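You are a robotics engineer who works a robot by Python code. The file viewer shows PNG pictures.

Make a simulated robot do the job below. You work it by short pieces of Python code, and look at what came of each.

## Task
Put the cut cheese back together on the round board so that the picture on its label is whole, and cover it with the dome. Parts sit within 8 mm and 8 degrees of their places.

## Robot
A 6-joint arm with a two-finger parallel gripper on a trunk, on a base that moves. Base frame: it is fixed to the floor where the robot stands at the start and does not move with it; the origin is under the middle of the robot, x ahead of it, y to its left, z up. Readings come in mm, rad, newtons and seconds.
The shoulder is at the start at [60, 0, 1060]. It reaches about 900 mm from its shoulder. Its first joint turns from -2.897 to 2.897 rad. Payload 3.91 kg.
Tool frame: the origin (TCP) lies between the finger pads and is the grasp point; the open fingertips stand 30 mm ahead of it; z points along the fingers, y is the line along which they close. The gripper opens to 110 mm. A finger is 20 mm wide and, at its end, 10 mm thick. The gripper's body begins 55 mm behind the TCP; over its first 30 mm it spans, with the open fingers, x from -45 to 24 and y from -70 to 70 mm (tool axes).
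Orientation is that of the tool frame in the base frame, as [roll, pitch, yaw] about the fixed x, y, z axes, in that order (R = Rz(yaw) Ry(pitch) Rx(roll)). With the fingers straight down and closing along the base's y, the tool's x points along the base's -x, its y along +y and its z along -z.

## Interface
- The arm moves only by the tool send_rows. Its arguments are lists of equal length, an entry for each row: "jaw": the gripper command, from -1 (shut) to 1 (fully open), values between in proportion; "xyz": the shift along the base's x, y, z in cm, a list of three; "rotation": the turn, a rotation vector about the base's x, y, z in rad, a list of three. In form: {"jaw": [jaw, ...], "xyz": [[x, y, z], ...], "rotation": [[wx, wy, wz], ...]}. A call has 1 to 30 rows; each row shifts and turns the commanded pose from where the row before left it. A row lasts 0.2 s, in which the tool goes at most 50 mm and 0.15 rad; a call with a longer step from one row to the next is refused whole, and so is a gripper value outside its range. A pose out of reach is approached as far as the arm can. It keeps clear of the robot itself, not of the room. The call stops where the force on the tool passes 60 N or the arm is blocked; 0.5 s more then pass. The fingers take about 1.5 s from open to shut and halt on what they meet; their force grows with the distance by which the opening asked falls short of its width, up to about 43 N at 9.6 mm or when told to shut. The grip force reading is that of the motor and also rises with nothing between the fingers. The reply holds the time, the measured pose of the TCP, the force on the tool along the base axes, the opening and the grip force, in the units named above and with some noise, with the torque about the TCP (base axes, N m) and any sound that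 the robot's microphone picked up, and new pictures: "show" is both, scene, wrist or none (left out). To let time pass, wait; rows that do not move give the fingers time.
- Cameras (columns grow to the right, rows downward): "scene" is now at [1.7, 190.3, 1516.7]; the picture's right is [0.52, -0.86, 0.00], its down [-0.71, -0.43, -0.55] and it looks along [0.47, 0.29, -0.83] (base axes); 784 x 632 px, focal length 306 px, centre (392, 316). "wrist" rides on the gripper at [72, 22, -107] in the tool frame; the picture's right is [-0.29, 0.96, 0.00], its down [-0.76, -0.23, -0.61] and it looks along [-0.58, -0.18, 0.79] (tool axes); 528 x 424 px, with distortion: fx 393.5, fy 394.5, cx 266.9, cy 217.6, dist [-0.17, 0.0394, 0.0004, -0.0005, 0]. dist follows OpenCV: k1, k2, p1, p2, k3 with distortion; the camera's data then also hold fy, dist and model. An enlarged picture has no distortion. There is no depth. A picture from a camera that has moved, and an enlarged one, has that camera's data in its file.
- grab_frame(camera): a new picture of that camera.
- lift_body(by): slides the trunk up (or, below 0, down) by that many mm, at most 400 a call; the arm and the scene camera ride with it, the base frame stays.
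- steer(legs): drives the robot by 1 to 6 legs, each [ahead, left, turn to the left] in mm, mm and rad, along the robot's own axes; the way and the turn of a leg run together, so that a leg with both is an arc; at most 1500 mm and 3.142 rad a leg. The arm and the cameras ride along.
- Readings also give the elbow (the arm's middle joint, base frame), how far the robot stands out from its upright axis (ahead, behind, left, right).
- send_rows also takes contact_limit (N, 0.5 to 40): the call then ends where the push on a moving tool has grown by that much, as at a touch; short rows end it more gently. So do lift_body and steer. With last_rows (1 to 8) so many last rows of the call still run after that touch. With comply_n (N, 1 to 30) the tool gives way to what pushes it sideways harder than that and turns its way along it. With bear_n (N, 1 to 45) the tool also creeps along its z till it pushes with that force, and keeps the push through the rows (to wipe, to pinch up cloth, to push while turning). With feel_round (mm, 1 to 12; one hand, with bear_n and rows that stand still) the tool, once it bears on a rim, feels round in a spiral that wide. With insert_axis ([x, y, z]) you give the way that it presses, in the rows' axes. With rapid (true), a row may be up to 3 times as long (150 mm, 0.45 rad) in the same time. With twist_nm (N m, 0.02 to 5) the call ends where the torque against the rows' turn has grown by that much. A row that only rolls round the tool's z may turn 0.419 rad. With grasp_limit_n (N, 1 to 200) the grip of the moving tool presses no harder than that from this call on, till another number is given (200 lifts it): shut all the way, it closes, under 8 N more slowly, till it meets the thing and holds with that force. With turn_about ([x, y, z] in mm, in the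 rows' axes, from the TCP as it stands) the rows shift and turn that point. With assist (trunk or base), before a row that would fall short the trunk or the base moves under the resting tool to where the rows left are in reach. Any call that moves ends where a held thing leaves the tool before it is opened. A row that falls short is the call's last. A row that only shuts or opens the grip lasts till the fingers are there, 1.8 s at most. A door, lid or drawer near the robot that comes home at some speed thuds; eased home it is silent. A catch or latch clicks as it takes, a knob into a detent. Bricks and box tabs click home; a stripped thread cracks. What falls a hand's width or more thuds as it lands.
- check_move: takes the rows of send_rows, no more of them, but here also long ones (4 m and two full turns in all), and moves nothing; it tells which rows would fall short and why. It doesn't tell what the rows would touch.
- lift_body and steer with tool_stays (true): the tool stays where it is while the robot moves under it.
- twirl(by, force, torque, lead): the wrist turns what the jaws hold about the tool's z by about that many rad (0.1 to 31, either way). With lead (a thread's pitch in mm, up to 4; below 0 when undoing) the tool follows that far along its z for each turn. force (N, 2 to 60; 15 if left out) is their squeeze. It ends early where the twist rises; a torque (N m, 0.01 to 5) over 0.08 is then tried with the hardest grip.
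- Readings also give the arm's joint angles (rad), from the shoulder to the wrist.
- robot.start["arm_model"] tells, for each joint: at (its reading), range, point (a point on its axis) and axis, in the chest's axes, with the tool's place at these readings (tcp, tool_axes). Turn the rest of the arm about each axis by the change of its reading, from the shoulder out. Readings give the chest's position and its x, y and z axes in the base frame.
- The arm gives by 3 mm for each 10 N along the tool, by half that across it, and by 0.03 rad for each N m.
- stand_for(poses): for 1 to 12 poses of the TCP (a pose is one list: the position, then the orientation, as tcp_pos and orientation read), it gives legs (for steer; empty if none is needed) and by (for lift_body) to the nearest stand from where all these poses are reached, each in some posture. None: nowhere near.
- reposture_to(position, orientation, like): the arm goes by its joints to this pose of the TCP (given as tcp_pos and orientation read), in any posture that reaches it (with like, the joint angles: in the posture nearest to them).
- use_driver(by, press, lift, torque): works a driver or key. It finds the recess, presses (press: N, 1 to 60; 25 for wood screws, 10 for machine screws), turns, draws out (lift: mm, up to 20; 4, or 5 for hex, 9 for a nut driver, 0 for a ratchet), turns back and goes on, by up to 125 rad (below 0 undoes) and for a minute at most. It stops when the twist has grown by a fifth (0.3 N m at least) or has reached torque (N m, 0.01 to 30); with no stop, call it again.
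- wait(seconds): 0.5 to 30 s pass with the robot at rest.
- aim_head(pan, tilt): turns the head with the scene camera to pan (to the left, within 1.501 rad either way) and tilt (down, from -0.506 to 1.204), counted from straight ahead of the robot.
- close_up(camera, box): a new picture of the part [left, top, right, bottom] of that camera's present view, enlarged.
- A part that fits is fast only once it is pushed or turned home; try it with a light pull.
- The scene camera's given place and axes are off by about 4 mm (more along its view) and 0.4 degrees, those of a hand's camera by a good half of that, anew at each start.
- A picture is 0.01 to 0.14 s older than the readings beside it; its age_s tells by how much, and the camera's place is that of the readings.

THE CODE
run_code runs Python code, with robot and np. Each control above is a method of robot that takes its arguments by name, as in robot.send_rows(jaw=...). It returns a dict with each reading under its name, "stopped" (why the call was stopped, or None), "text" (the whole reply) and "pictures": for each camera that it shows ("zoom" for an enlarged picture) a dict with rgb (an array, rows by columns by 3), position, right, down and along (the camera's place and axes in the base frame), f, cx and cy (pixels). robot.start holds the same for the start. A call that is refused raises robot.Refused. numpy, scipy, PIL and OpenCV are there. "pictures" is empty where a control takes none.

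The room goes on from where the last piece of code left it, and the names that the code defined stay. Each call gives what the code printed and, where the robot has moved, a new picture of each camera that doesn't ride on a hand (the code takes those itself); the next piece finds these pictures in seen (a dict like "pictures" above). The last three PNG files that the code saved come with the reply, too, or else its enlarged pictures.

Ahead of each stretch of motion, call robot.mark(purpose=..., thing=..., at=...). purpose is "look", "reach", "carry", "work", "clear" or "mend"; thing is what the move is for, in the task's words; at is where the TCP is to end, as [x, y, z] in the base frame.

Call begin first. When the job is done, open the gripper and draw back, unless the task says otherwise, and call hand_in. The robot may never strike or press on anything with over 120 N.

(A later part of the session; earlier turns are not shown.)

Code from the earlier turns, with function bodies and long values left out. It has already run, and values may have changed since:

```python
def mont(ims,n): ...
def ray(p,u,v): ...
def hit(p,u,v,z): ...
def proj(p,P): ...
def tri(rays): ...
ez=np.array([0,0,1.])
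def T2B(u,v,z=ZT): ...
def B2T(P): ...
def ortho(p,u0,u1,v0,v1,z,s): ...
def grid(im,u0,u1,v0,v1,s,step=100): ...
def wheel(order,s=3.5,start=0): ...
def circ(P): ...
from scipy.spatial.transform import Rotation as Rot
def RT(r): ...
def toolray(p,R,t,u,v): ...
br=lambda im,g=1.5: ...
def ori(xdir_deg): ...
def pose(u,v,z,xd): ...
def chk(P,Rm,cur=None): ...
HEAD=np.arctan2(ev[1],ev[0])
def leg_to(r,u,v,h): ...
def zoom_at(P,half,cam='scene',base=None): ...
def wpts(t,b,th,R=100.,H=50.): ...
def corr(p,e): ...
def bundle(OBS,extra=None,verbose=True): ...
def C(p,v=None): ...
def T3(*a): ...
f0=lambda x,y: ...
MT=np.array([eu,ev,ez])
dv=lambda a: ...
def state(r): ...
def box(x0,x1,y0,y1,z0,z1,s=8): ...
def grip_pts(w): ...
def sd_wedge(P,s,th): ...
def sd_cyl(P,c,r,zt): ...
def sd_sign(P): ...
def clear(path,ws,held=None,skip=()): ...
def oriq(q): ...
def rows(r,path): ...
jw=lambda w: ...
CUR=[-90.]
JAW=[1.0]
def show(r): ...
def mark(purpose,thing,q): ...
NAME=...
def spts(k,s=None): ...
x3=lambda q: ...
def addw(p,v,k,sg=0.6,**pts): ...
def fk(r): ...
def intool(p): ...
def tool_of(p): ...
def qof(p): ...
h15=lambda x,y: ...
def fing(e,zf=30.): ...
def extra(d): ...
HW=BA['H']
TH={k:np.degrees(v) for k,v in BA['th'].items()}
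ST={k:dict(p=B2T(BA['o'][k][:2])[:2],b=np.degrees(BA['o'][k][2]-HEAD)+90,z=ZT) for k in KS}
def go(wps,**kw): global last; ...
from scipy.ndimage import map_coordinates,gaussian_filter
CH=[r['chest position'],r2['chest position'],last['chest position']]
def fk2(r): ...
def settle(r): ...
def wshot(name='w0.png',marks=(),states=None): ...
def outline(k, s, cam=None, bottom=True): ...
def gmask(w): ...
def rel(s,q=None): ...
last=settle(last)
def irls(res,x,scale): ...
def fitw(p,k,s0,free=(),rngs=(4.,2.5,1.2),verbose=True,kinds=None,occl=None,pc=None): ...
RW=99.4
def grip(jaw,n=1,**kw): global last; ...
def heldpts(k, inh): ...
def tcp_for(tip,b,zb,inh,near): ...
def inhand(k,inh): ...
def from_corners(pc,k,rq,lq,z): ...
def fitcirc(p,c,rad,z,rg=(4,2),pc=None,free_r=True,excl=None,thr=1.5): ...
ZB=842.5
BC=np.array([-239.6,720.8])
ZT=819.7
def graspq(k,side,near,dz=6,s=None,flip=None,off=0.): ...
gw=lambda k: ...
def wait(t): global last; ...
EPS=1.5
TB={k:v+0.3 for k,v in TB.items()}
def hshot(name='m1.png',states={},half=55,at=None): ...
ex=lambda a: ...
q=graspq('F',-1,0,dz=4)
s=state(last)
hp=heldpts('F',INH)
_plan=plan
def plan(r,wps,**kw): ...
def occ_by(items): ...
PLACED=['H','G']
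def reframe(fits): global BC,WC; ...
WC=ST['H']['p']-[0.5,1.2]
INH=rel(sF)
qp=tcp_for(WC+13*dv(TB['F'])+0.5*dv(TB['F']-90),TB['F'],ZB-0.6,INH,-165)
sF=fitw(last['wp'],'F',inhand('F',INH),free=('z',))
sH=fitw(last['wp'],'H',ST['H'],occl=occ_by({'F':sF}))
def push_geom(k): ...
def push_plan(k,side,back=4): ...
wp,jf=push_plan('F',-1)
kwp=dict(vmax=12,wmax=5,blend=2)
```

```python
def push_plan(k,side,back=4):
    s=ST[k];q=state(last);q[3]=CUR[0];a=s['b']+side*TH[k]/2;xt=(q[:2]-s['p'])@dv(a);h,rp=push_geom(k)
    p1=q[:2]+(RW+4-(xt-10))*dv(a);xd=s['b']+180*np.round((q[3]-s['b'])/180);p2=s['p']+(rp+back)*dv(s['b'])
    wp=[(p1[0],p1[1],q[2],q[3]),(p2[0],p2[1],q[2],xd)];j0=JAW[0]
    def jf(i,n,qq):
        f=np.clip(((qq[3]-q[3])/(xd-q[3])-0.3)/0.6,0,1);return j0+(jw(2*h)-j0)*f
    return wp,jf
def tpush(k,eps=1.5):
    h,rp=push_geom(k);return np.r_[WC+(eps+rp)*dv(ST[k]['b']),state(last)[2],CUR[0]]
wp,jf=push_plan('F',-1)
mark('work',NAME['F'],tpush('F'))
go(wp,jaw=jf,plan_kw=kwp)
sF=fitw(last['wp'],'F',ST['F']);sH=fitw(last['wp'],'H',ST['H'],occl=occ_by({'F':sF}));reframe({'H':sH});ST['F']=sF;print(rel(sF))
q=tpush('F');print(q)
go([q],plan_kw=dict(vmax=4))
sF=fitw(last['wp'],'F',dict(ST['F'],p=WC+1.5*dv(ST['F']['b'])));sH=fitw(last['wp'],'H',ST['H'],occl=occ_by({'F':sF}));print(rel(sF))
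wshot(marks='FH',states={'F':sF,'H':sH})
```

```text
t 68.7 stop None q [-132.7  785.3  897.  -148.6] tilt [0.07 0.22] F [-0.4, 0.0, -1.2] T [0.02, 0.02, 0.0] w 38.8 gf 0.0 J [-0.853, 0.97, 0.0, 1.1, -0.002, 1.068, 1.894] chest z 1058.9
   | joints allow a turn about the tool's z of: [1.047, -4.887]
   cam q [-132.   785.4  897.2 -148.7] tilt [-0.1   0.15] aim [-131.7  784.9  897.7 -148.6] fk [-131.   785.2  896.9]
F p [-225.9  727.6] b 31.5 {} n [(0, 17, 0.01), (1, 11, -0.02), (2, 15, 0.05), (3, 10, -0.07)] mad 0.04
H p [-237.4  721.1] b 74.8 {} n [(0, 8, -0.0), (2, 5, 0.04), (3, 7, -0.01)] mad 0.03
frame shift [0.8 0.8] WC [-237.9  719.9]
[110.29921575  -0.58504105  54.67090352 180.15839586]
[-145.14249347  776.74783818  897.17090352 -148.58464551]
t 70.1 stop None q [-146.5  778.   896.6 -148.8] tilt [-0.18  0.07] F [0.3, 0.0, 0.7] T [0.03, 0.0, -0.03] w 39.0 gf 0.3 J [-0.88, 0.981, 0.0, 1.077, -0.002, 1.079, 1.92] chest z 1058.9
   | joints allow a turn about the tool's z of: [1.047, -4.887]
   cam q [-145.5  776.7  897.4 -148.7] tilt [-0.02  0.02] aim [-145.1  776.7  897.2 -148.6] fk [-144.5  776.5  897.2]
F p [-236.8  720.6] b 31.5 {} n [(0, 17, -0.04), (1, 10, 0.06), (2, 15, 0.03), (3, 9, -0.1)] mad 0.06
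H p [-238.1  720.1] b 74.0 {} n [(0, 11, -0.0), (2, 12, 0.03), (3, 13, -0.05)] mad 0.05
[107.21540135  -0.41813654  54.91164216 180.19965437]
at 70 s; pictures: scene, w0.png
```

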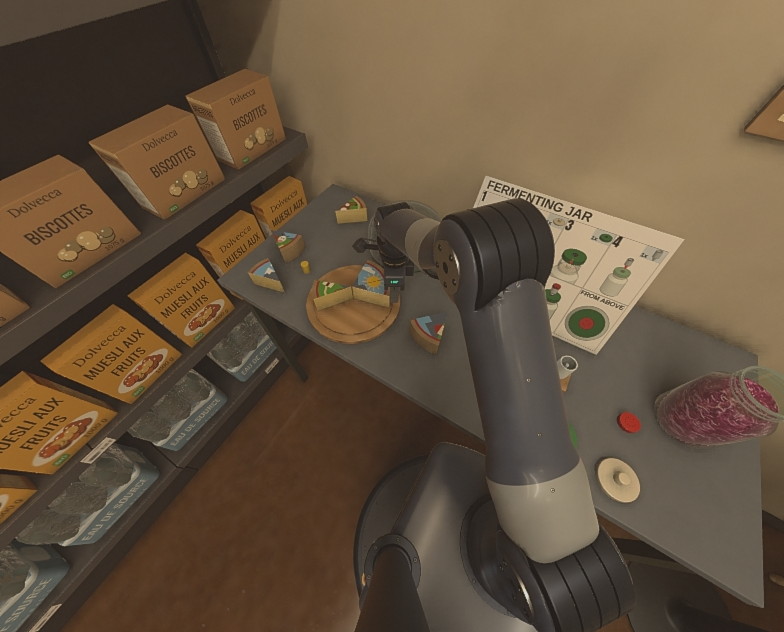

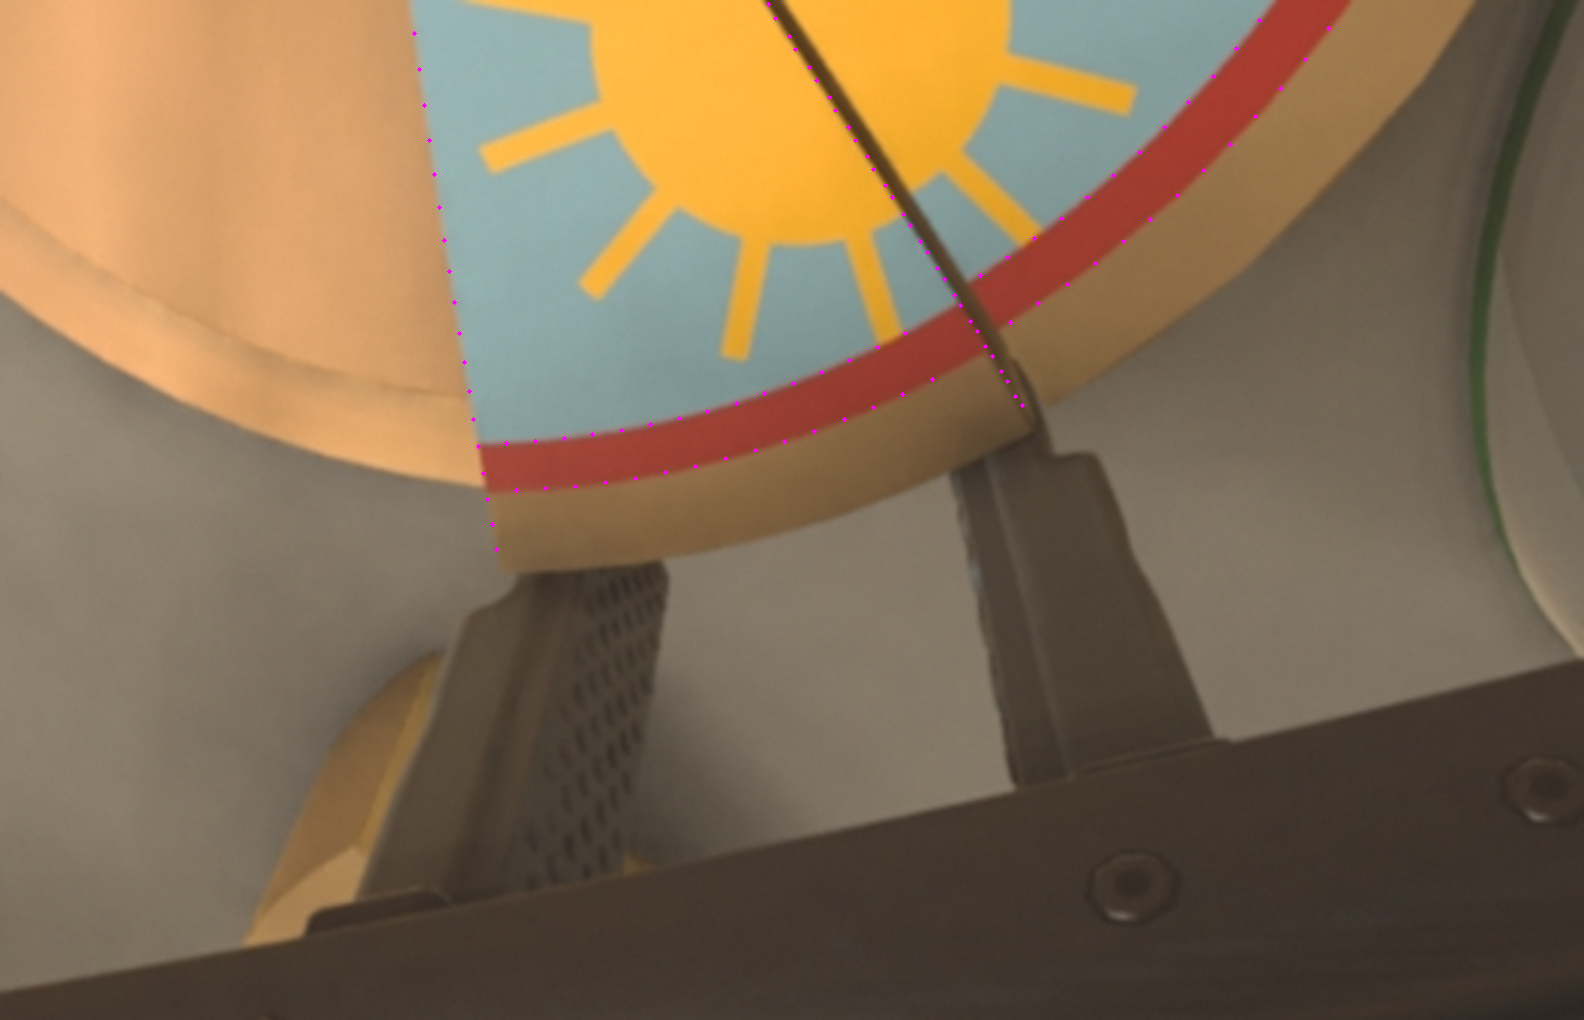

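```python
ST['F']=dict(sF,z=ZB);PLACED.append('F')
s=state(last);o=6*dv(ST['F']['b'])
wp=[(s[0]+o[0],s[1]+o[1],s[2]+8,CUR[0]),(s[0]+o[0],s[1]+o[1],965,CUR[0]),(-200,800,1005,-130)]
jf=lambda i,n,q:JAW[0] if q[2]<935 else jw(gw('A')+16)
kwp=dict(vmax=35,blend=[5,30])
go(wp,dry=True,jaw=jf,plan_kw=kwp)
mark('clear',NAME['F'],wp[-1])
go(wp,jaw=jf,plan_kw=kwp)
rr=dict(last);rr['chest position']=np.mean(CH,0);lg=leg_to(rr,-172,358,HEAD);print(lg)
mark('reach',NAME['A'],graspq('A',1,-90))
r=robot.steer(legs=[lg],tool_stays=True);print(r['text'])
CH=[];CHA=[];last=settle(r);print(B2T(r['chest position']),state(last))
```

```text
6 rows; clear {'board': 36.3, 'dome': 39.8, 'F': 5.6, 'H': 8.8}
every row is in reach
t 71.6 stop None q [-202.5  799.4 1005.6 -129.8] tilt [ 0.15 -0.05] F [0.6, -0.1, 0.1] T [-0.01, 0.02, 0.0] w 83.9 gf 0.0 J [-0.908, 1.025, 0.0, 0.644, -0.002, 1.473, 1.618] chest z 1058.9
   | joints allow a turn about the tool's z of: [1.396, -4.538]
   cam q [-201.   798.6 1005.6 -129.7] tilt [0.2  0.05] aim [-200  800 1005 -130] fk [-200.2  798.5 1005.2]
[0.46574012951304816, 471.91363220348376, -0.016561201119210556]
time_s: 81.5
tcp_pos: [510.8, 645.9, 1005.4]
orientation: [3.141, -0.001, 3.1]
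contact_force: [-0.4, 0.4, 0.7]
ft_torque: [0.0, -0.01, 0.01]
grip_width: 83.9
gripper_force: 0.1
joint angles: [-0.077, 0.386, 0.0, 1.721, 0.002, 1.033, 0.771]
elbow: [309.1, 463.2, 1404.2]
trunk travel left (down, up): [-500.0, 90.0]
robot x, y, heading: [177.1, 354.0, 0.654]
stands out: [496.0, 296.0, 296.0, 296.0]
chest position: [178.6, 353.6, 1059.8]
chest axes: [[0.7935, 0.6086, -0.0005], [-0.6086, 0.7935, -0.0005], [0.0001, 0.0007, 1.0]]
head pan, tilt: [0.545, 0.986]
[-173.44373595  356.15753602 1059.8       ] [-204.79180266  797.43975892 1006.04851974 -129.68050618]
at 82 s; pictures: scene
```

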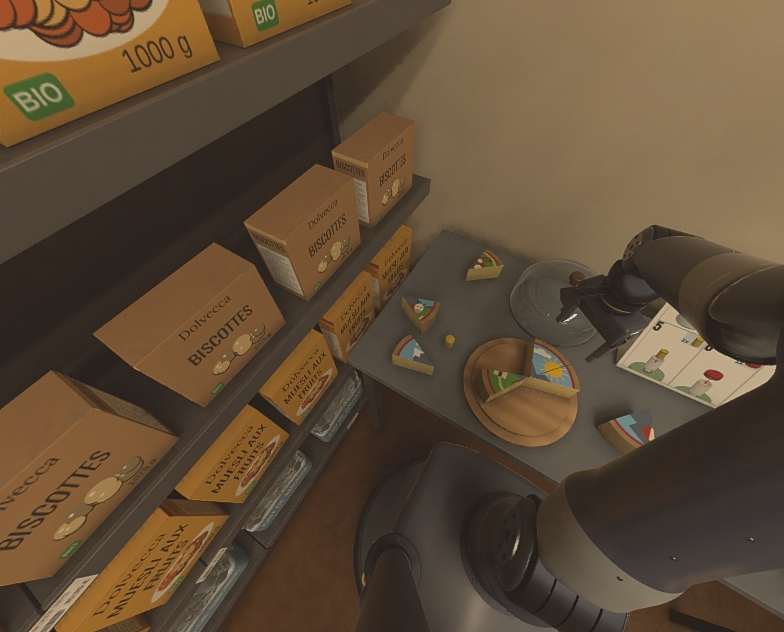

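```python
z_=hshot(half=68,states={})
def head_fit(z_,ks,init=None):
    out={}
    for k in ks:
        s0_=dict((init or ST)[k],z=ZB,droop=0.)
        out[k]=fitw(z_,k,s0_,kinds=[0,1,2,3],rngs=(3.,1.5,0.7))
    return out
HF=head_fit(z_,PLACED);x=fitcirc(z_,BC,125.4,835,rg=(4,2),excl=lambda a:0<a<230,free_r=False);x=fitcirc(z_,BC,106.3,ZB,rg=(3,1.5),excl=lambda a:0<a<240,free_r=False)
for k in 'ABC':
    zk=zoom_at(T2B(*(ST[k]['p']+55*dv(ST[k]['b'])),850),40);ST[k]=dict(fitw(zk,k,ST[k]))
qg=graspq('A',1,-90);print(qg)
wp=[(qg[0]+10,qg[1]-40,995,qg[3]),(qg[0],qg[1],960,qg[3]),(qg[0],qg[1],ZT+HW+42,qg[3])]
kwp=dict(vmax=42,blend=[40,20])
go(wp,dry=True,plan_kw=kwp)
```

```text
H p [-241.1  721.5] b 73.4 {} n [(0, 23, -0.1), (1, 10, 0.54), (2, 24, 0.03), (3, 24, -0.05)] mad 0.09
G p [-242.8  719.8] b 217.8 {} n [(0, 31, -0.13), (1, 31, 0.07), (2, 17, 0.05), (3, 17, -0.22)] mad 0.13
F p [-239.3  721.6] b 31.3 {} n [(0, 31, -0.13), (1, 27, 0.2), (2, 15, 0.03), (3, 15, -0.23)] mad 0.16
circle [-241.9  716.8  125.4] 37 mad 0.25
circle [-241.8  717.   106.3] 53 mad 0.16
A p [-479.3  954.3] b 61.0 {} n [(0, 31, -0.16), (1, 30, 0.25), (2, 20, -0.1), (3, 20, -0.18), (4, 16, -0.38), (5, 14, 0.08)] mad 0.15
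B p [-589.8  779.2] b -5.6 {} n [(0, 31, -0.03), (1, 31, 0.41), (2, 23, -0.07), (3, 23, -0.1), (4, 10, -0.33), (5, 12, 0.25)] mad 0.10
C p [-427.7  645.1] b 173.1 {} n [(0, 30, -0.17), (1, 31, 0.04), (2, 19, 0.01), (3, 19, -0.42), (4, 16, 0.21), (5, 14, -0.06)] mad 0.10
(np.float64(-436.2218510607309), np.float64(1022.1362081541386), np.float64(876.8663394634924), np.float64(-97.5732608837645))
11 rows; clear {'dome': 26.6, 'A': 14.9}
every row is in reach
at 82 s; pictures: scene, m1.png
```

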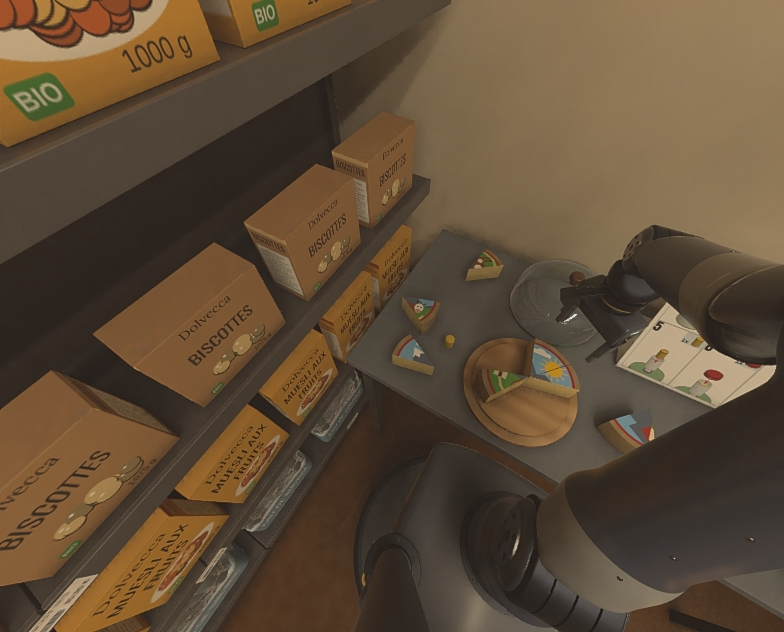

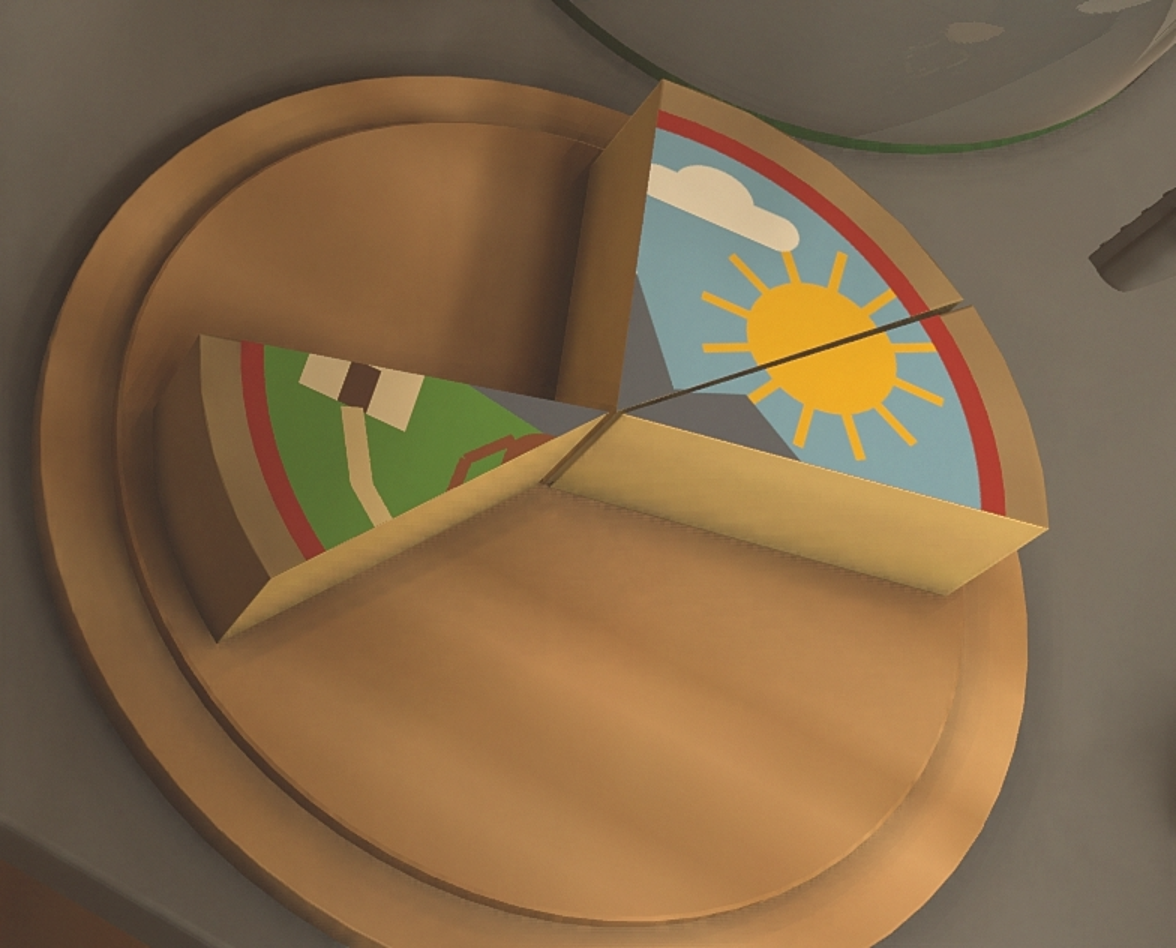

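```python
for k in PLACED: ST[k]=dict(HF[k])
ST['H']['b']=74.7;ST['H']['p']=ST['G']['p']+[1.8,1.6];WC=ST['H']['p']-[0.2,1.1];BC=WC+[-1,0]
go(wp,plan_kw=kwp)
def look_grip(k,side,near,dz=4,off=0.,force=38):
    s=fitw(last['wp'],k,ST[k]);s=fitw(last['wp'],k,s,free=('z',));print(rel(s).round(1))
    assert np.linalg.norm(s['p']-ST[k]['p'])<6 and abs(s['z']-ZT)<4
    ST[k]=s;q=graspq(k,side,near,dz=dz,off=off)
    go([q],plan_kw=dict(vmax=14));assert last['stopped'] is None
    grip(-1,grasp_limit_n=force)
    s=fitw(last['wp'],k,ST[k],free=('z',));inh=rel(s);print('in hand',inh.round(1),'width',last['grip_width'],round(gw(k),1))
    wshot(marks=k,states={k:s});return inh
INH=look_grip('A',1,-90)
```

```text
t 84.2 stop None q [-437.4 1022.2  912.2  -97.4] tilt [0.15 0.04] F [0.6, -0.5, -1.3] T [-0.01, 0.01, -0.02] w 83.9 gf 0.0 J [-0.407, 1.241, 0.0, 0.508, -0.003, 1.393, 0.543] chest z 1059.8
   | joints allow a turn about the tool's z of: [2.443, -3.491]
   cam q [-436.7 1021.5  911.9  -97.4] tilt [ 0.19 -0.06] aim [-436.2 1022.1  912.9  -97.6] fk [-436.7 1022.3  911.6]
A p [-477.   954.9] b 61.3 {} n [(0, 17, -0.59), (1, 22, 0.23), (2, 20, -0.03), (3, 20, -0.05)] mad 0.14
A p [-477.4  952.2] b 61.2 {'z': 824.1} n [(0, 23, -0.05), (1, 22, -0.0), (2, 20, -0.12), (3, 20, 0.1)] mad 0.10
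[ 74.   31.4  87.8 158.6]
Traceback (most recent call last):
  File "code45", line 13, in <module>
    INH=look_grip('A',1,-90)
  File "code45", line 7, in look_grip
    assert np.linalg.norm(s['p']-ST[k]['p'])<6 and abs(s['z']-ZT)<4
           ^^^^^^^^^^^^^^^^^^^^^^^^^^^^^^^^^^^^^^^^^^^^^^^^^^^^^^^^
AssertionError
at 84 s; pictures: scene
```

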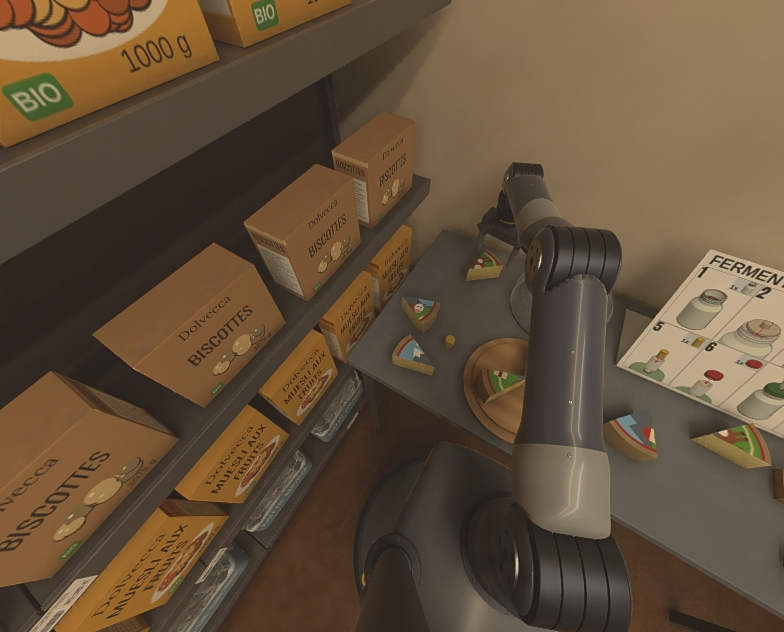

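```python
def fit_theta(p,k,s):
    best=None;t0=TH[k]
    for th in np.arange(t0-1,t0+1.6,.25):
        TH[k]=th;o=fitw(p,k,s,free=('z',),verbose=False,rngs=(3,1.2));print(round(th,2),o['p'].round(1),round(o['b'],1),round(o['z'],1))
    TH[k]=t0
fit_theta(last['wp'],'A',dict(ST['A'],p=np.array([-477,954.])))
wshot(marks='A',states={'A':fitw(last['wp'],'A',ST['A'])})
```

```text
41.84 [-477.7  950.9] 61.4 826.3
42.09 [-477.6  951.3] 61.4 825.6
42.34 [-477.5  951.6] 61.3 825.1
42.59 [-477.5  951.9] 61.3 824.6
42.84 [-477.4  952.2] 61.2 824.1
43.09 [-477.3  952.5] 61.2 823.6
43.34 [-477.2  952.8] 61.1 823.1
43.59 [-477.1  953.1] 61.1 822.5
43.84 [-477.1  953.4] 61.0 822.0
44.09 [-477.   953.7] 60.9 821.6
44.34 [-476.9  954.1] 60.9 820.9
A p [-477.   954.9] b 61.3 {} n [(0, 17, -0.59), (1, 22, 0.23), (2, 20, -0.03), (3, 20, -0.05)] mad 0.14
at 84 s; pictures: w0.png
```

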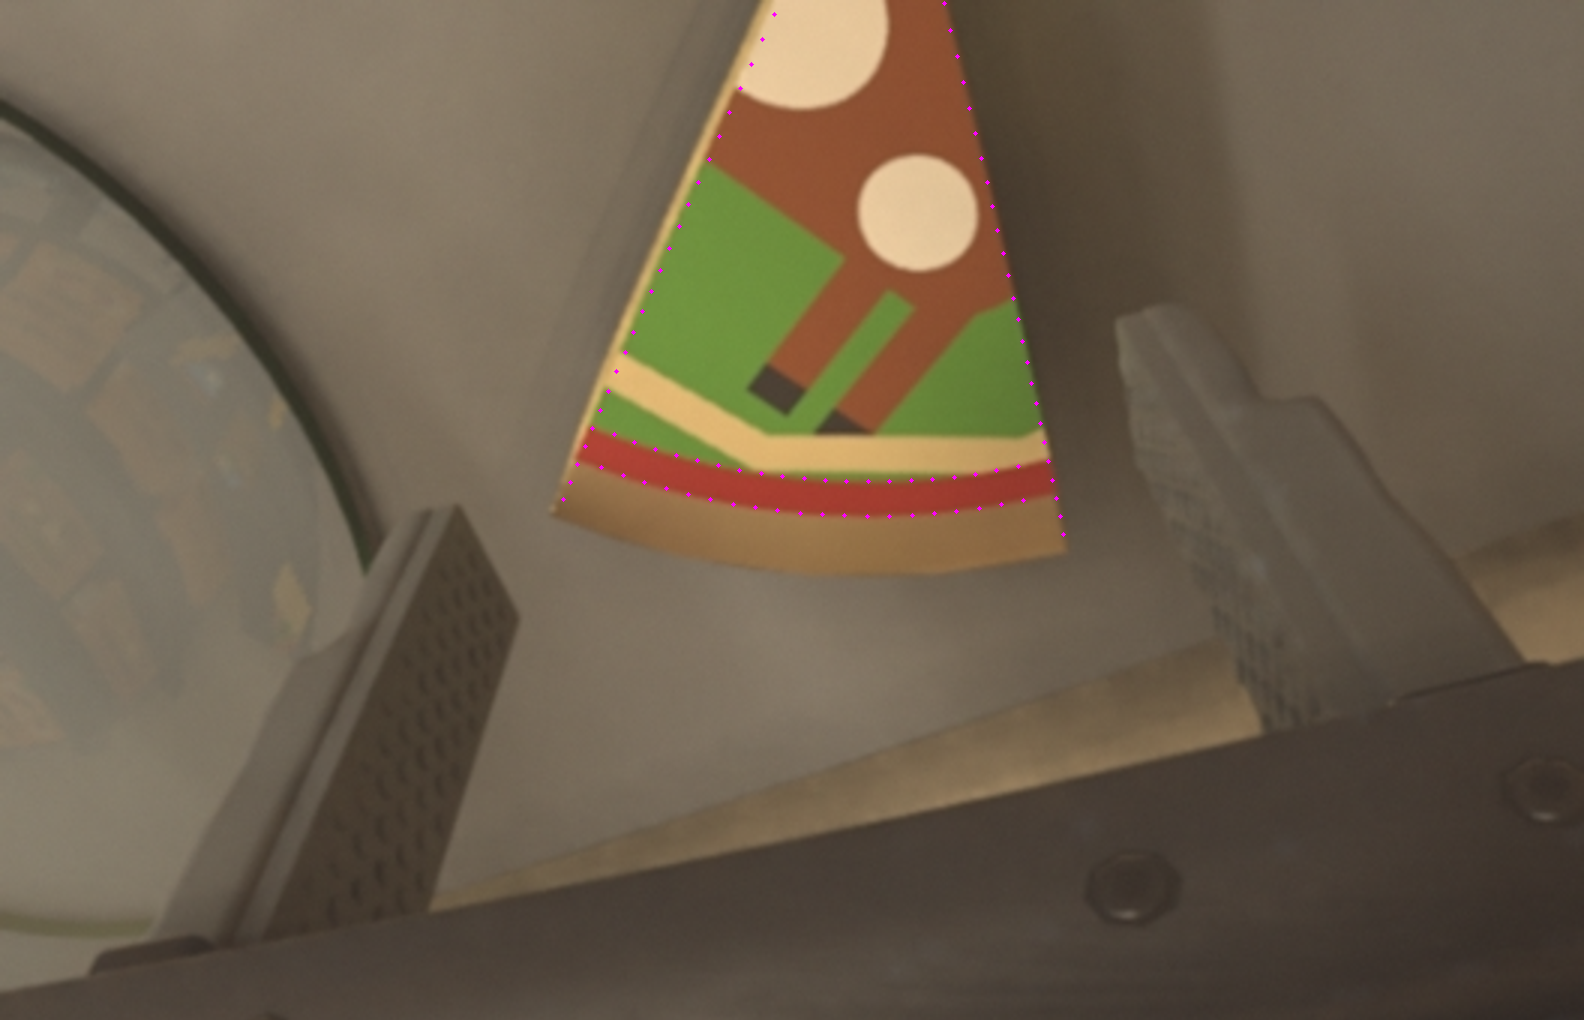

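```python
def look_grip(k,side,near,dz=4,off=0.,force=38):
    s=fitw(last['wp'],k,dict(ST[k],z=ZT+0.5));print(rel(s).round(1))
    assert np.linalg.norm(s['p']-ST[k]['p'])<6 and abs(s['b']-ST[k]['b'])<2
    ST[k]=s;q=graspq(k,side,near,dz=dz,off=off)
    go([q],plan_kw=dict(vmax=14));assert last['stopped'] is None
    grip(-1,grasp_limit_n=force)
    fitw(last['wp'],k,ST[k],free=('z',))
    s=fitw(last['wp'],k,dict(ST[k],z=ZT+0.3));inh=rel(s);print('in hand',inh.round(1),'width',last['grip_width'],round(gw(k),1))
    wshot(marks=k,states={k:s});return inh
INH=look_grip('A',1,-90)
qp=tcp_for(WC+9*dv(TB['A']),TB['A'],ZB,INH,-215);print(qp)
s=state(last);hp=heldpts('A',INH)
wp=[(s[0]-3,s[1]-3,965,s[3]),(-420,860,975,-135),(qp[0]+3,qp[1]-5,970,qp[3]),(qp[0],qp[1],935,qp[3]),(qp[0],qp[1],qp[2]+10,qp[3])]
kwp=dict(vmax=38,wmax=8.3,blend=[35,70,25,10])
go(wp,dry=True,held=hp,skip='A',width=68,plan_kw=kwp)
```

```text
A p [-477.   954.6] b 61.4 {} n [(0, 9, -0.5), (1, 23, 0.1), (2, 20, 0.0), (3, 20, -0.02)] mad 0.09
[ 71.6  31.3  91.7 158.8]
t 85.5 stop None q [-433.  1025.5  873.5  -97.4] tilt [0.15 0.04] F [0.2, -0.5, 0.4] T [-0.05, 0.0, 0.0] w 83.9 gf 0.1 J [-0.401, 1.288, 0.0, 0.524, -0.003, 1.33, 0.538] chest z 1059.8
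   | joints allow a turn about the tool's z of: [2.443, -3.491]
   cam q [-433.1 1023.6  875.6  -97.5] tilt [ 0.18 -0.11] aim [-434.4 1022.7  875.4  -97.2] fk [-433.1 1024.3  875.4]
t 86.6 stop None q [-434.  1023.9  875.1  -97.3] tilt [0.03 0.4 ] F [0.4, -0.9, 0.7] T [0.0, -0.06, -0.04] w 67.8 gf 37.2 J [-0.401, 1.279, 0.0, 0.538, -0.002, 1.316, 0.536] chest z 1059.8
   | mean force: [0.01, -0.14, 0.23]
   | joints allow a turn about the tool's z of: [2.443, -3.491]
A p [-476.8  952.5] b 60.4 {'z': 824.1} n [(0, 11, -0.02), (1, 10, -0.02), (2, 18, -0.08), (3, 17, 0.06)] mad 0.07
A p [-475.9  955.5] b 60.7 {} n [(0, 14, -0.08), (1, 10, 0.71), (2, 19, 0.02), (3, 18, -0.08)] mad 0.07
in hand [ 73.2  33.2  57.  158.2] width 67.8 67.6
(np.float64(-193.7305770575084), np.float64(644.6291720443663), np.float64(899.5335660830912), np.float64(-213.79047148271442))
19 rows; clear {'board': 9.9, 'dome': 28.5, 'F': 8.9, 'G': 9.3, 'H': 9.6}
every row is in reach
at 87 s; pictures: scene, w0.png
```

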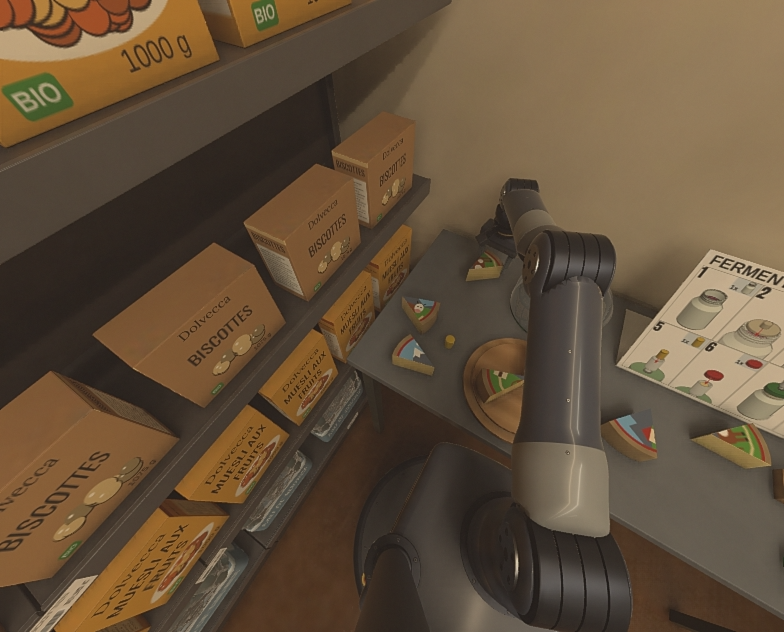

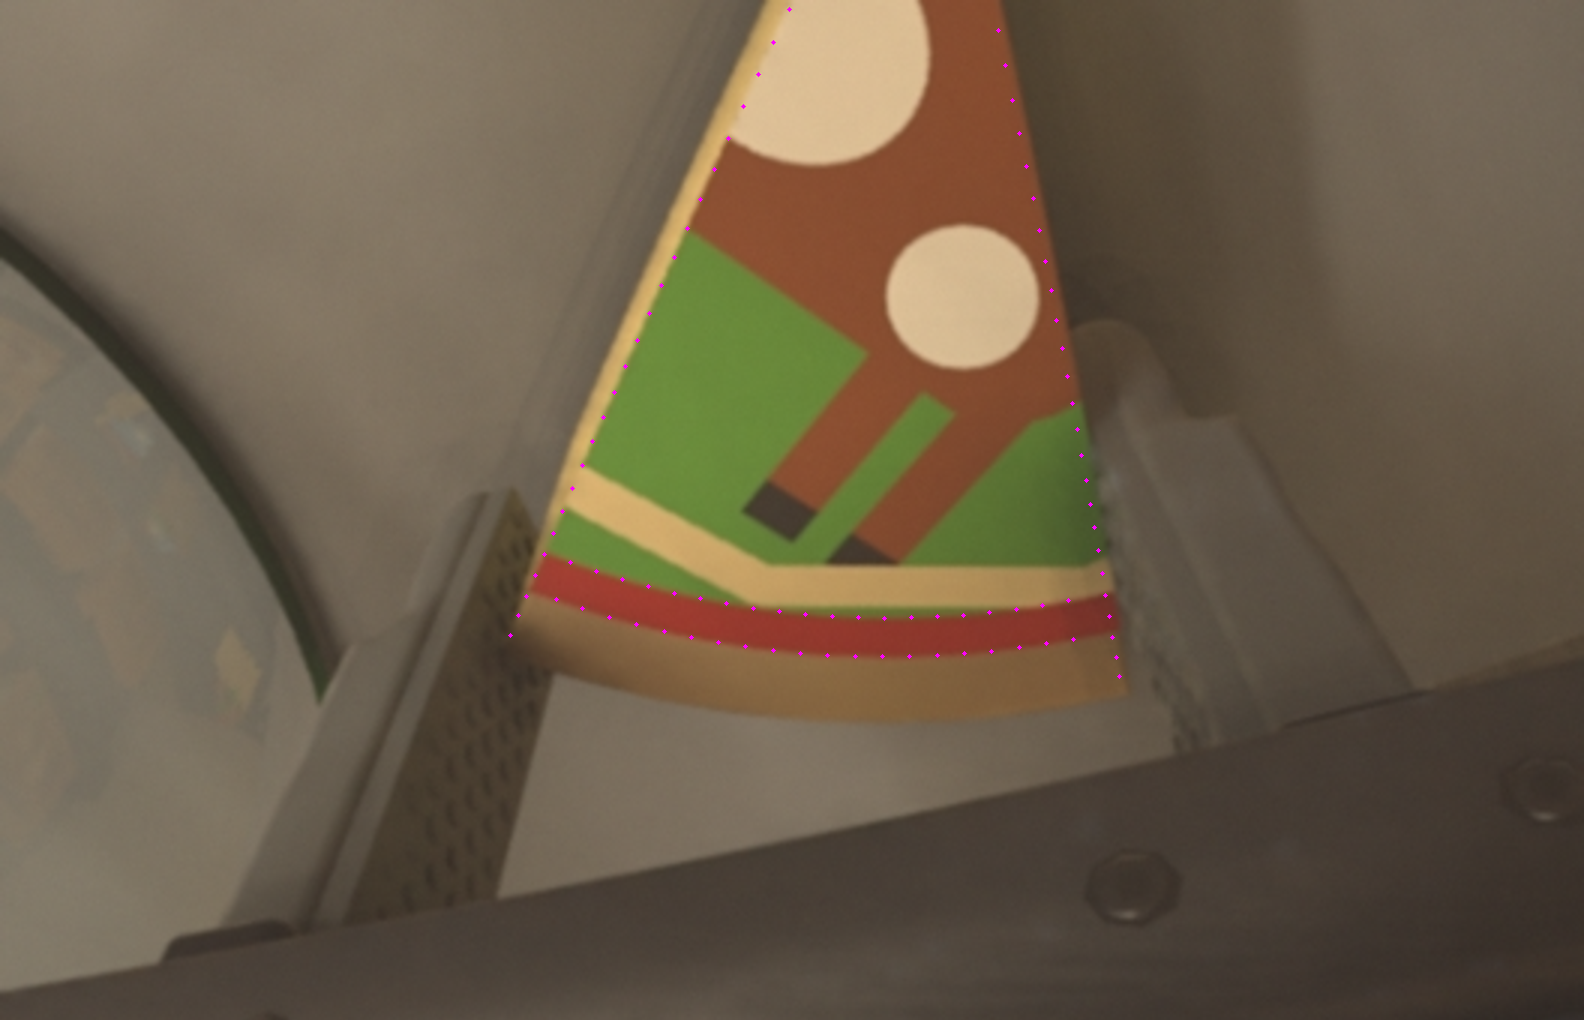

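```python
def fitw(p,k,s0,free=(),rngs=(4.,2.5,1.2),verbose=True,kinds=None,occl=None,pc=None):
    pc=pc or C(p);im=gaussian_filter(p['rgb'].astype(float),(0.6,0.6,0));Hh,Ww=im.shape[:2]
    m=gmask(p['w']) if 'w' in p else np.zeros((Hh,Ww),bool)
    red=im[...,0]-1.6*im[...,1]
    s=dict(s0);s.setdefault('droop',0.)
    def mk(x):
        o=dict(s,p=np.array(x[:2]),b=x[2])
        for j,f in enumerate(free): o[f]=x[3+j]
        return o
    x=np.r_[s['p'],s['b'],[s[f] for f in free]]
    for rg in rngs:
        x0=x.copy()
        P,T,kind=outline(k,mk(x),pc['position']);q=proj(pc,P);t=proj(pc,P+T*.5)-q;t/=np.linalg.norm(t,axis=1)[:,None];nn=np.c_[-t[:,1],t[:,0]]
        sc=pc['f']/((P-pc['position'])@pc['along'])
        ok=(q[:,0]>4)&(q[:,0]<Ww-5)&(q[:,1]>4)&(q[:,1]<Hh-5)&(sc>0)
        ok&=~m[q[:,1].clip(0,Hh-1).astype(int),q[:,0].clip(0,Ww-1).astype(int)]
        if kinds is not None: ok&=np.isin(kind,kinds)
        if occl is not None: ok&=~occl(P,pc)
        E=q.copy();qc=proj(pc,T2B(*(x[:2]+60*dv(x[2])),P[0][2]))[0]
        for i in np.where(ok)[0]:
            a=np.arange(-rg*sc[i]-1,rg*sc[i]+1.01,.25);xy=q[i]+a[:,None]*nn[i]
            if kind[i] in(2,3):
                rad=P[i]-T2B(*x[:2],P[i][2]);sg=np.sign((proj(pc,P[i]+rad*.005)[0]-q[i])@nn[i])*(1 if kind[i]==2 else -1)
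                gr=sg*np.gradient(map_coordinates(red,xy.T[::-1],order=1,mode='nearest'))*4
            else:
                gr=np.linalg.norm([np.gradient(map_coordinates(im[...,c],xy.T[::-1],order=1,mode='nearest')) for c in range(3)],axis=0)*4
            gr=gaussian_filter(gr,1.5);j=np.argmax(gr)
            if kind[i] in(0,1):
                pk=[u for u in range(2,len(a)-2) if gr[u]>=gr[u-1] and gr[u]>gr[u+1] and gr[u]>0.35*gr[j] and abs(u-j)*.25<2.5*sc[i]]
                if pk: j=pk[-1] if (qc-q[i])@nn[i]>0 else pk[0]
            if gr[j]<3.0 or j<2 or j>len(a)-3: ok[i]=False
            E[i]=xy[j]
        cT=B2T(pc['position']);crel=np.array([(cT[:2]-x0[:2])@dv(x0[2]),(cT[:2]-x0[:2])@dv(x0[2]+90)])
        def res(x):
            cam=T2B(*(x[:2]+crel[0]*dv(x[2])+crel[1]*dv(x[2]+90)),cT[2])
            return (((proj(pc,outline(k,mk(x),cam)[0])-E)*nn).sum(1)/sc)[ok]
        if ok.sum()<8: print(k,'too few edges');return None
        x,e=irls(res,x,rg)
    o=mk(x);o['n']=np.bincount(kind[ok],minlength=6)
    if verbose: print(k,'p',o['p'].round(1),'b %.1f'%o['b'],{f:round(float(o[f]),1) for f in free},'n',[(int(c),int((kind[ok]==c).sum()),round(float(np.median(e[kind[ok]==c])),2)) for c in np.unique(kind[ok])],'mad %.2f'%np.median(abs(e)))
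    return o
sA=fitw(last['wp'],'A',ST['A'],free=('z',));INH=rel(sA);print(INH)
qp=tcp_for(WC+9*dv(TB['A']),TB['A'],ZB,INH,-215);print(qp)
wp=[(s[0]-3,s[1]-3,965,s[3]),(-420,860,975,-135),(qp[0]+3,qp[1]-5,970,qp[3]),(qp[0],qp[1],935,qp[3]),(qp[0],qp[1],qp[2]+11,qp[3])]
mark('carry',NAME['A'],tcp_for(WC+EPS*dv(TB['A']),TB['A'],ZB,INH,-215))
go(wp,plan_kw=kwp)
sA=fitw(last['wp'],'A',inhand('A',INH),free=('z','droop'));print(rel(sA).round(2))
wshot(marks='AFG',states={'A':sA})
z_=hshot(half=68,states={'A':sA,'G':ST['G'],'F':ST['F']})
```

```text
A p [-476.4  954.5] b 61.0 {'z': 821.6} n [(0, 18, 0.01), (1, 9, 0.01), (2, 19, -0.02), (3, 18, 0.03)] mad 0.03
[ 74.35640751  33.55242924  55.40508657 158.5352608 ]
(np.float64(-193.39930353301898), np.float64(643.4548193511554), np.float64(897.9050865708033), np.float64(-214.10011367553707))
t 91.6 stop None q [-195.   643.8  908.7  146.1] tilt [-0.24  0.05] F [-0.1, 0.0, -1.8] T [-0.03, 0.04, 0.02] w 67.8 gf 37.3 J [-0.08, 0.302, 0.0, 2.297, 0.009, 0.539, 2.239] chest z 1058.9
   | joints allow a turn about the tool's z of: [0.698, -5.236]
   cam q [-193.4  644.2  907.9  146.2] tilt [-0.4   0.06] aim [-193.4  643.5  908.9 -214.1] fk [-193.5  643.6  907.3]
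A p [-236.7  713.3] b 304.9 {'z': 852.2, 'droop': -0.7} n [(0, 18, 0.04), (1, 9, 0.01), (2, 19, -0.0), (3, 18, -0.0)] mad 0.05
[ 74.42  33.39  55.71 158.61]
at 92 s; pictures: scene, w0.png, m1.png
```

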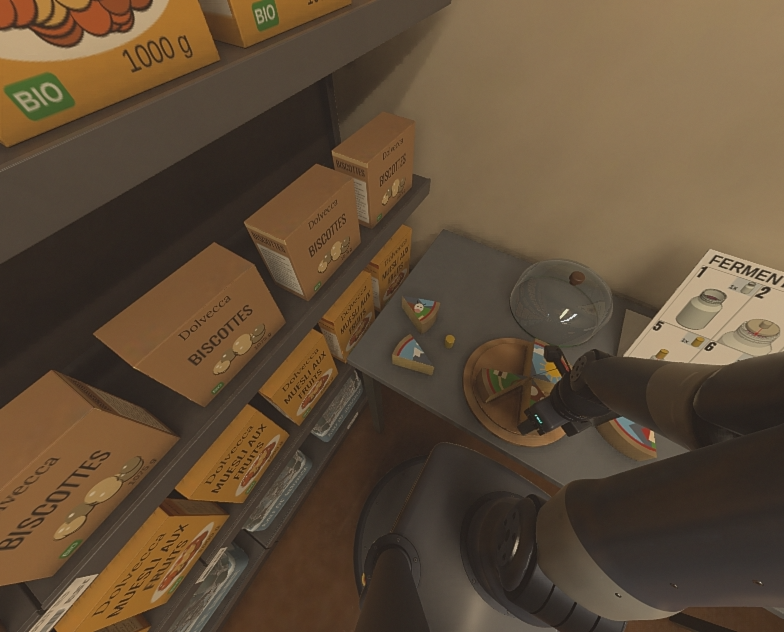

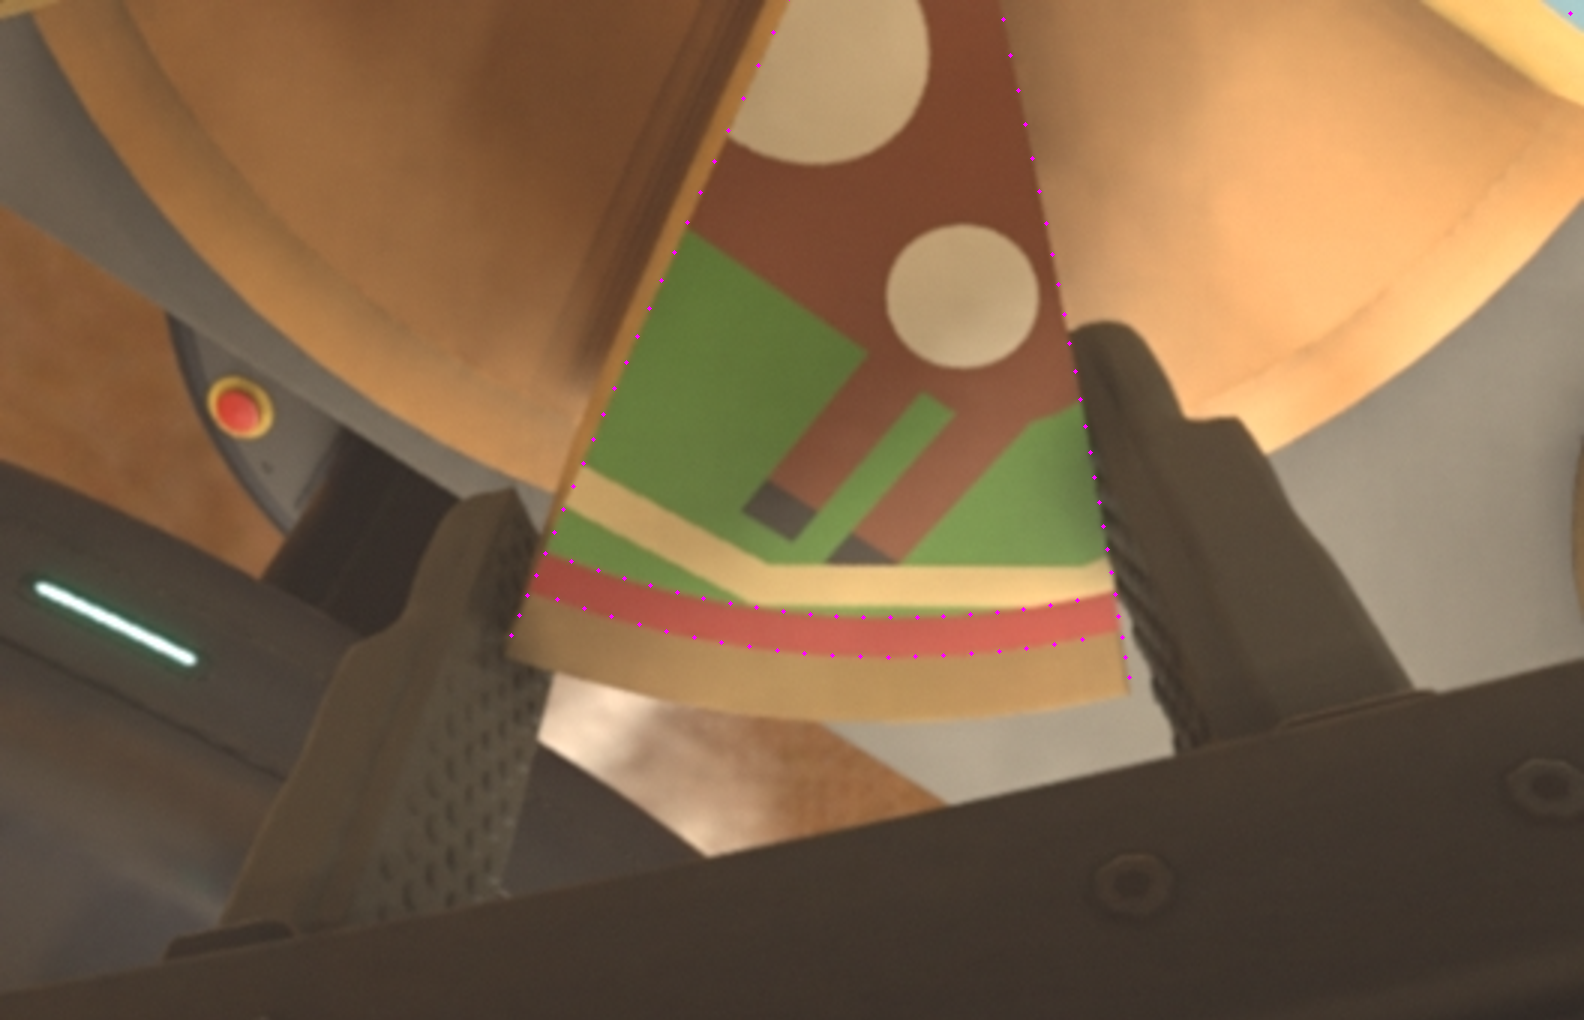

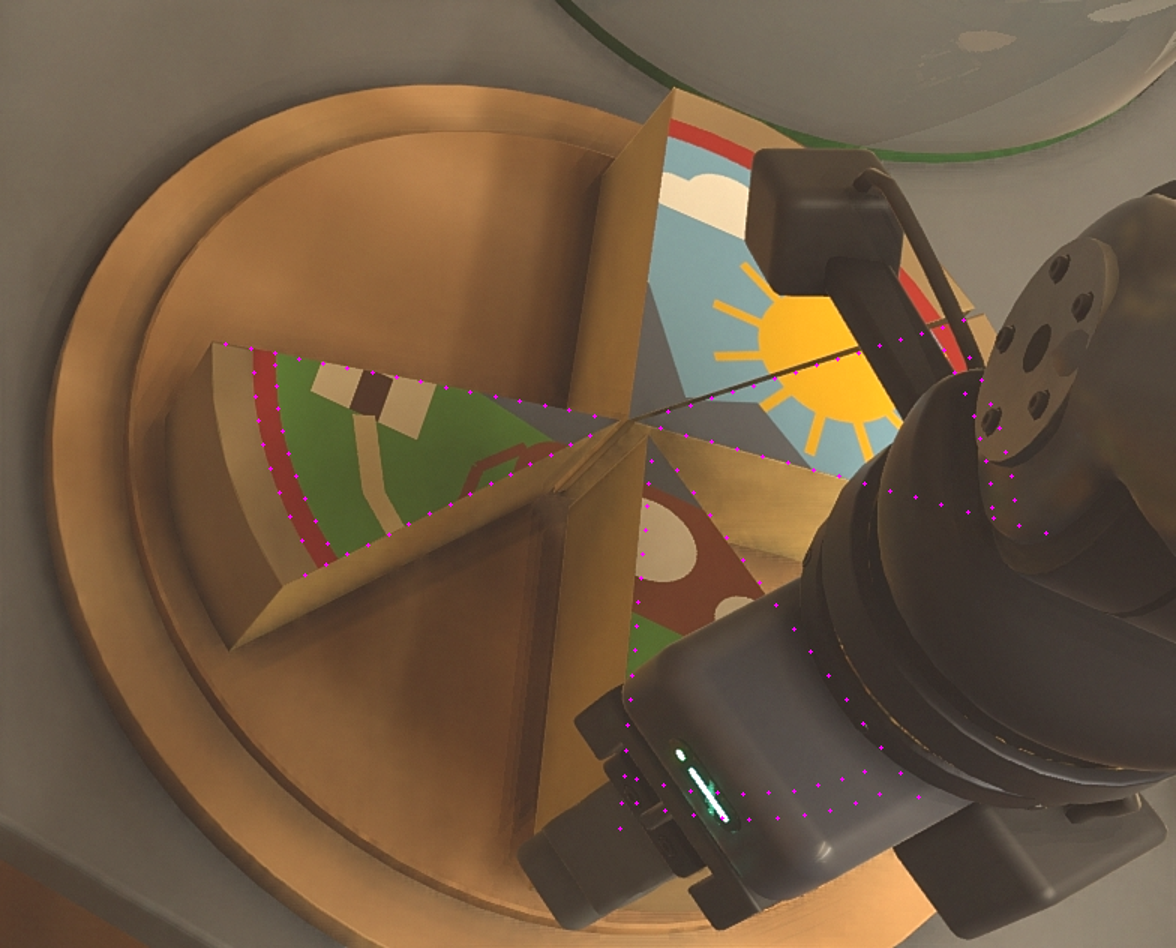

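```python
x=fitcirc(last['wp'],BC,125.4,835,rg=(4,2),excl=lambda a:280<a<335 or 30<a<200);print(WC,BC)
INH=rel(fitw(last['wp'],'A',inhand('A',INH),free=('z',),verbose=False))
qp=tcp_for(WC+[0.7,-0.3]+1.8*dv(TB['A']),TB['A'],ZB-0.3,INH,-215)
go([(qp[0],qp[1],qp[2]+5,qp[3]),qp],plan_kw=dict(vmax=5,blend=3))
mark('clear',NAME['A'],(qp[0],qp[1],950))
grip(jw(gw('A')+12))
sA=fitw(last['wp'],'A',inhand('A',INH),free=('z',));ST['A']=dict(sA,z=ZB);PLACED.append('A')
z_=hshot(half=68,states={'A':sA,'G':ST['G'],'F':ST['F']})
qg=graspq('E',-1,0);s=state(last);print(qg,gw('E'),CUR)
```

```text
circle [-241.6  719.   125.4] 34 mad 0.05
[-241.24921464  720.34834248] [-242.24921464  720.34834248]
t 92.9 stop None q [-198.9  647.7  897.2  145.9] tilt [0.16 0.34] F [-0.3, -0.7, -1.6] T [-0.05, 0.01, -0.01] w 67.8 gf 36.7 J [-0.103, 0.351, 0.0, 2.288, 0.0, 0.496, 2.274] chest z 1058.9
   | joints allow a turn about the tool's z of: [0.698, -5.236]
   cam q [-198.3  649.4  897.8  145.9] tilt [-0.01  0.36] aim [-196.7  649.1  897.8 -214.2] fk [-198.4  648.9  897.4]
t 93.4 stop None q [-199.1  649.2  897.8  145.9] tilt [0.21 0.31] F [-0.3, -0.5, 0.1] T [0.03, 0.0, 0.0] w 80.0 gf 0.0 J [-0.101, 0.354, 0.0, 2.286, -0.002, 0.496, 2.274] chest z 1058.9
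   | mean force: [-0.23, 0.35, -0.78]
   | joints allow a turn about the tool's z of: [0.698, -5.236]
A p [-241.   718.9] b 304.3 {'z': 841.9} n [(0, 20, 0.0), (1, 25, 0.0), (2, 20, -0.01), (3, 19, -0.03)] mad 0.03
(np.float64(180.04343006913368), np.float64(837.755897624343), np.float64(876.8663394634924), np.float64(-3.006854434378525)) 72.74702661359814 [np.float64(-214.1310172697738)]
at 93 s; pictures: scene, m1.png
```

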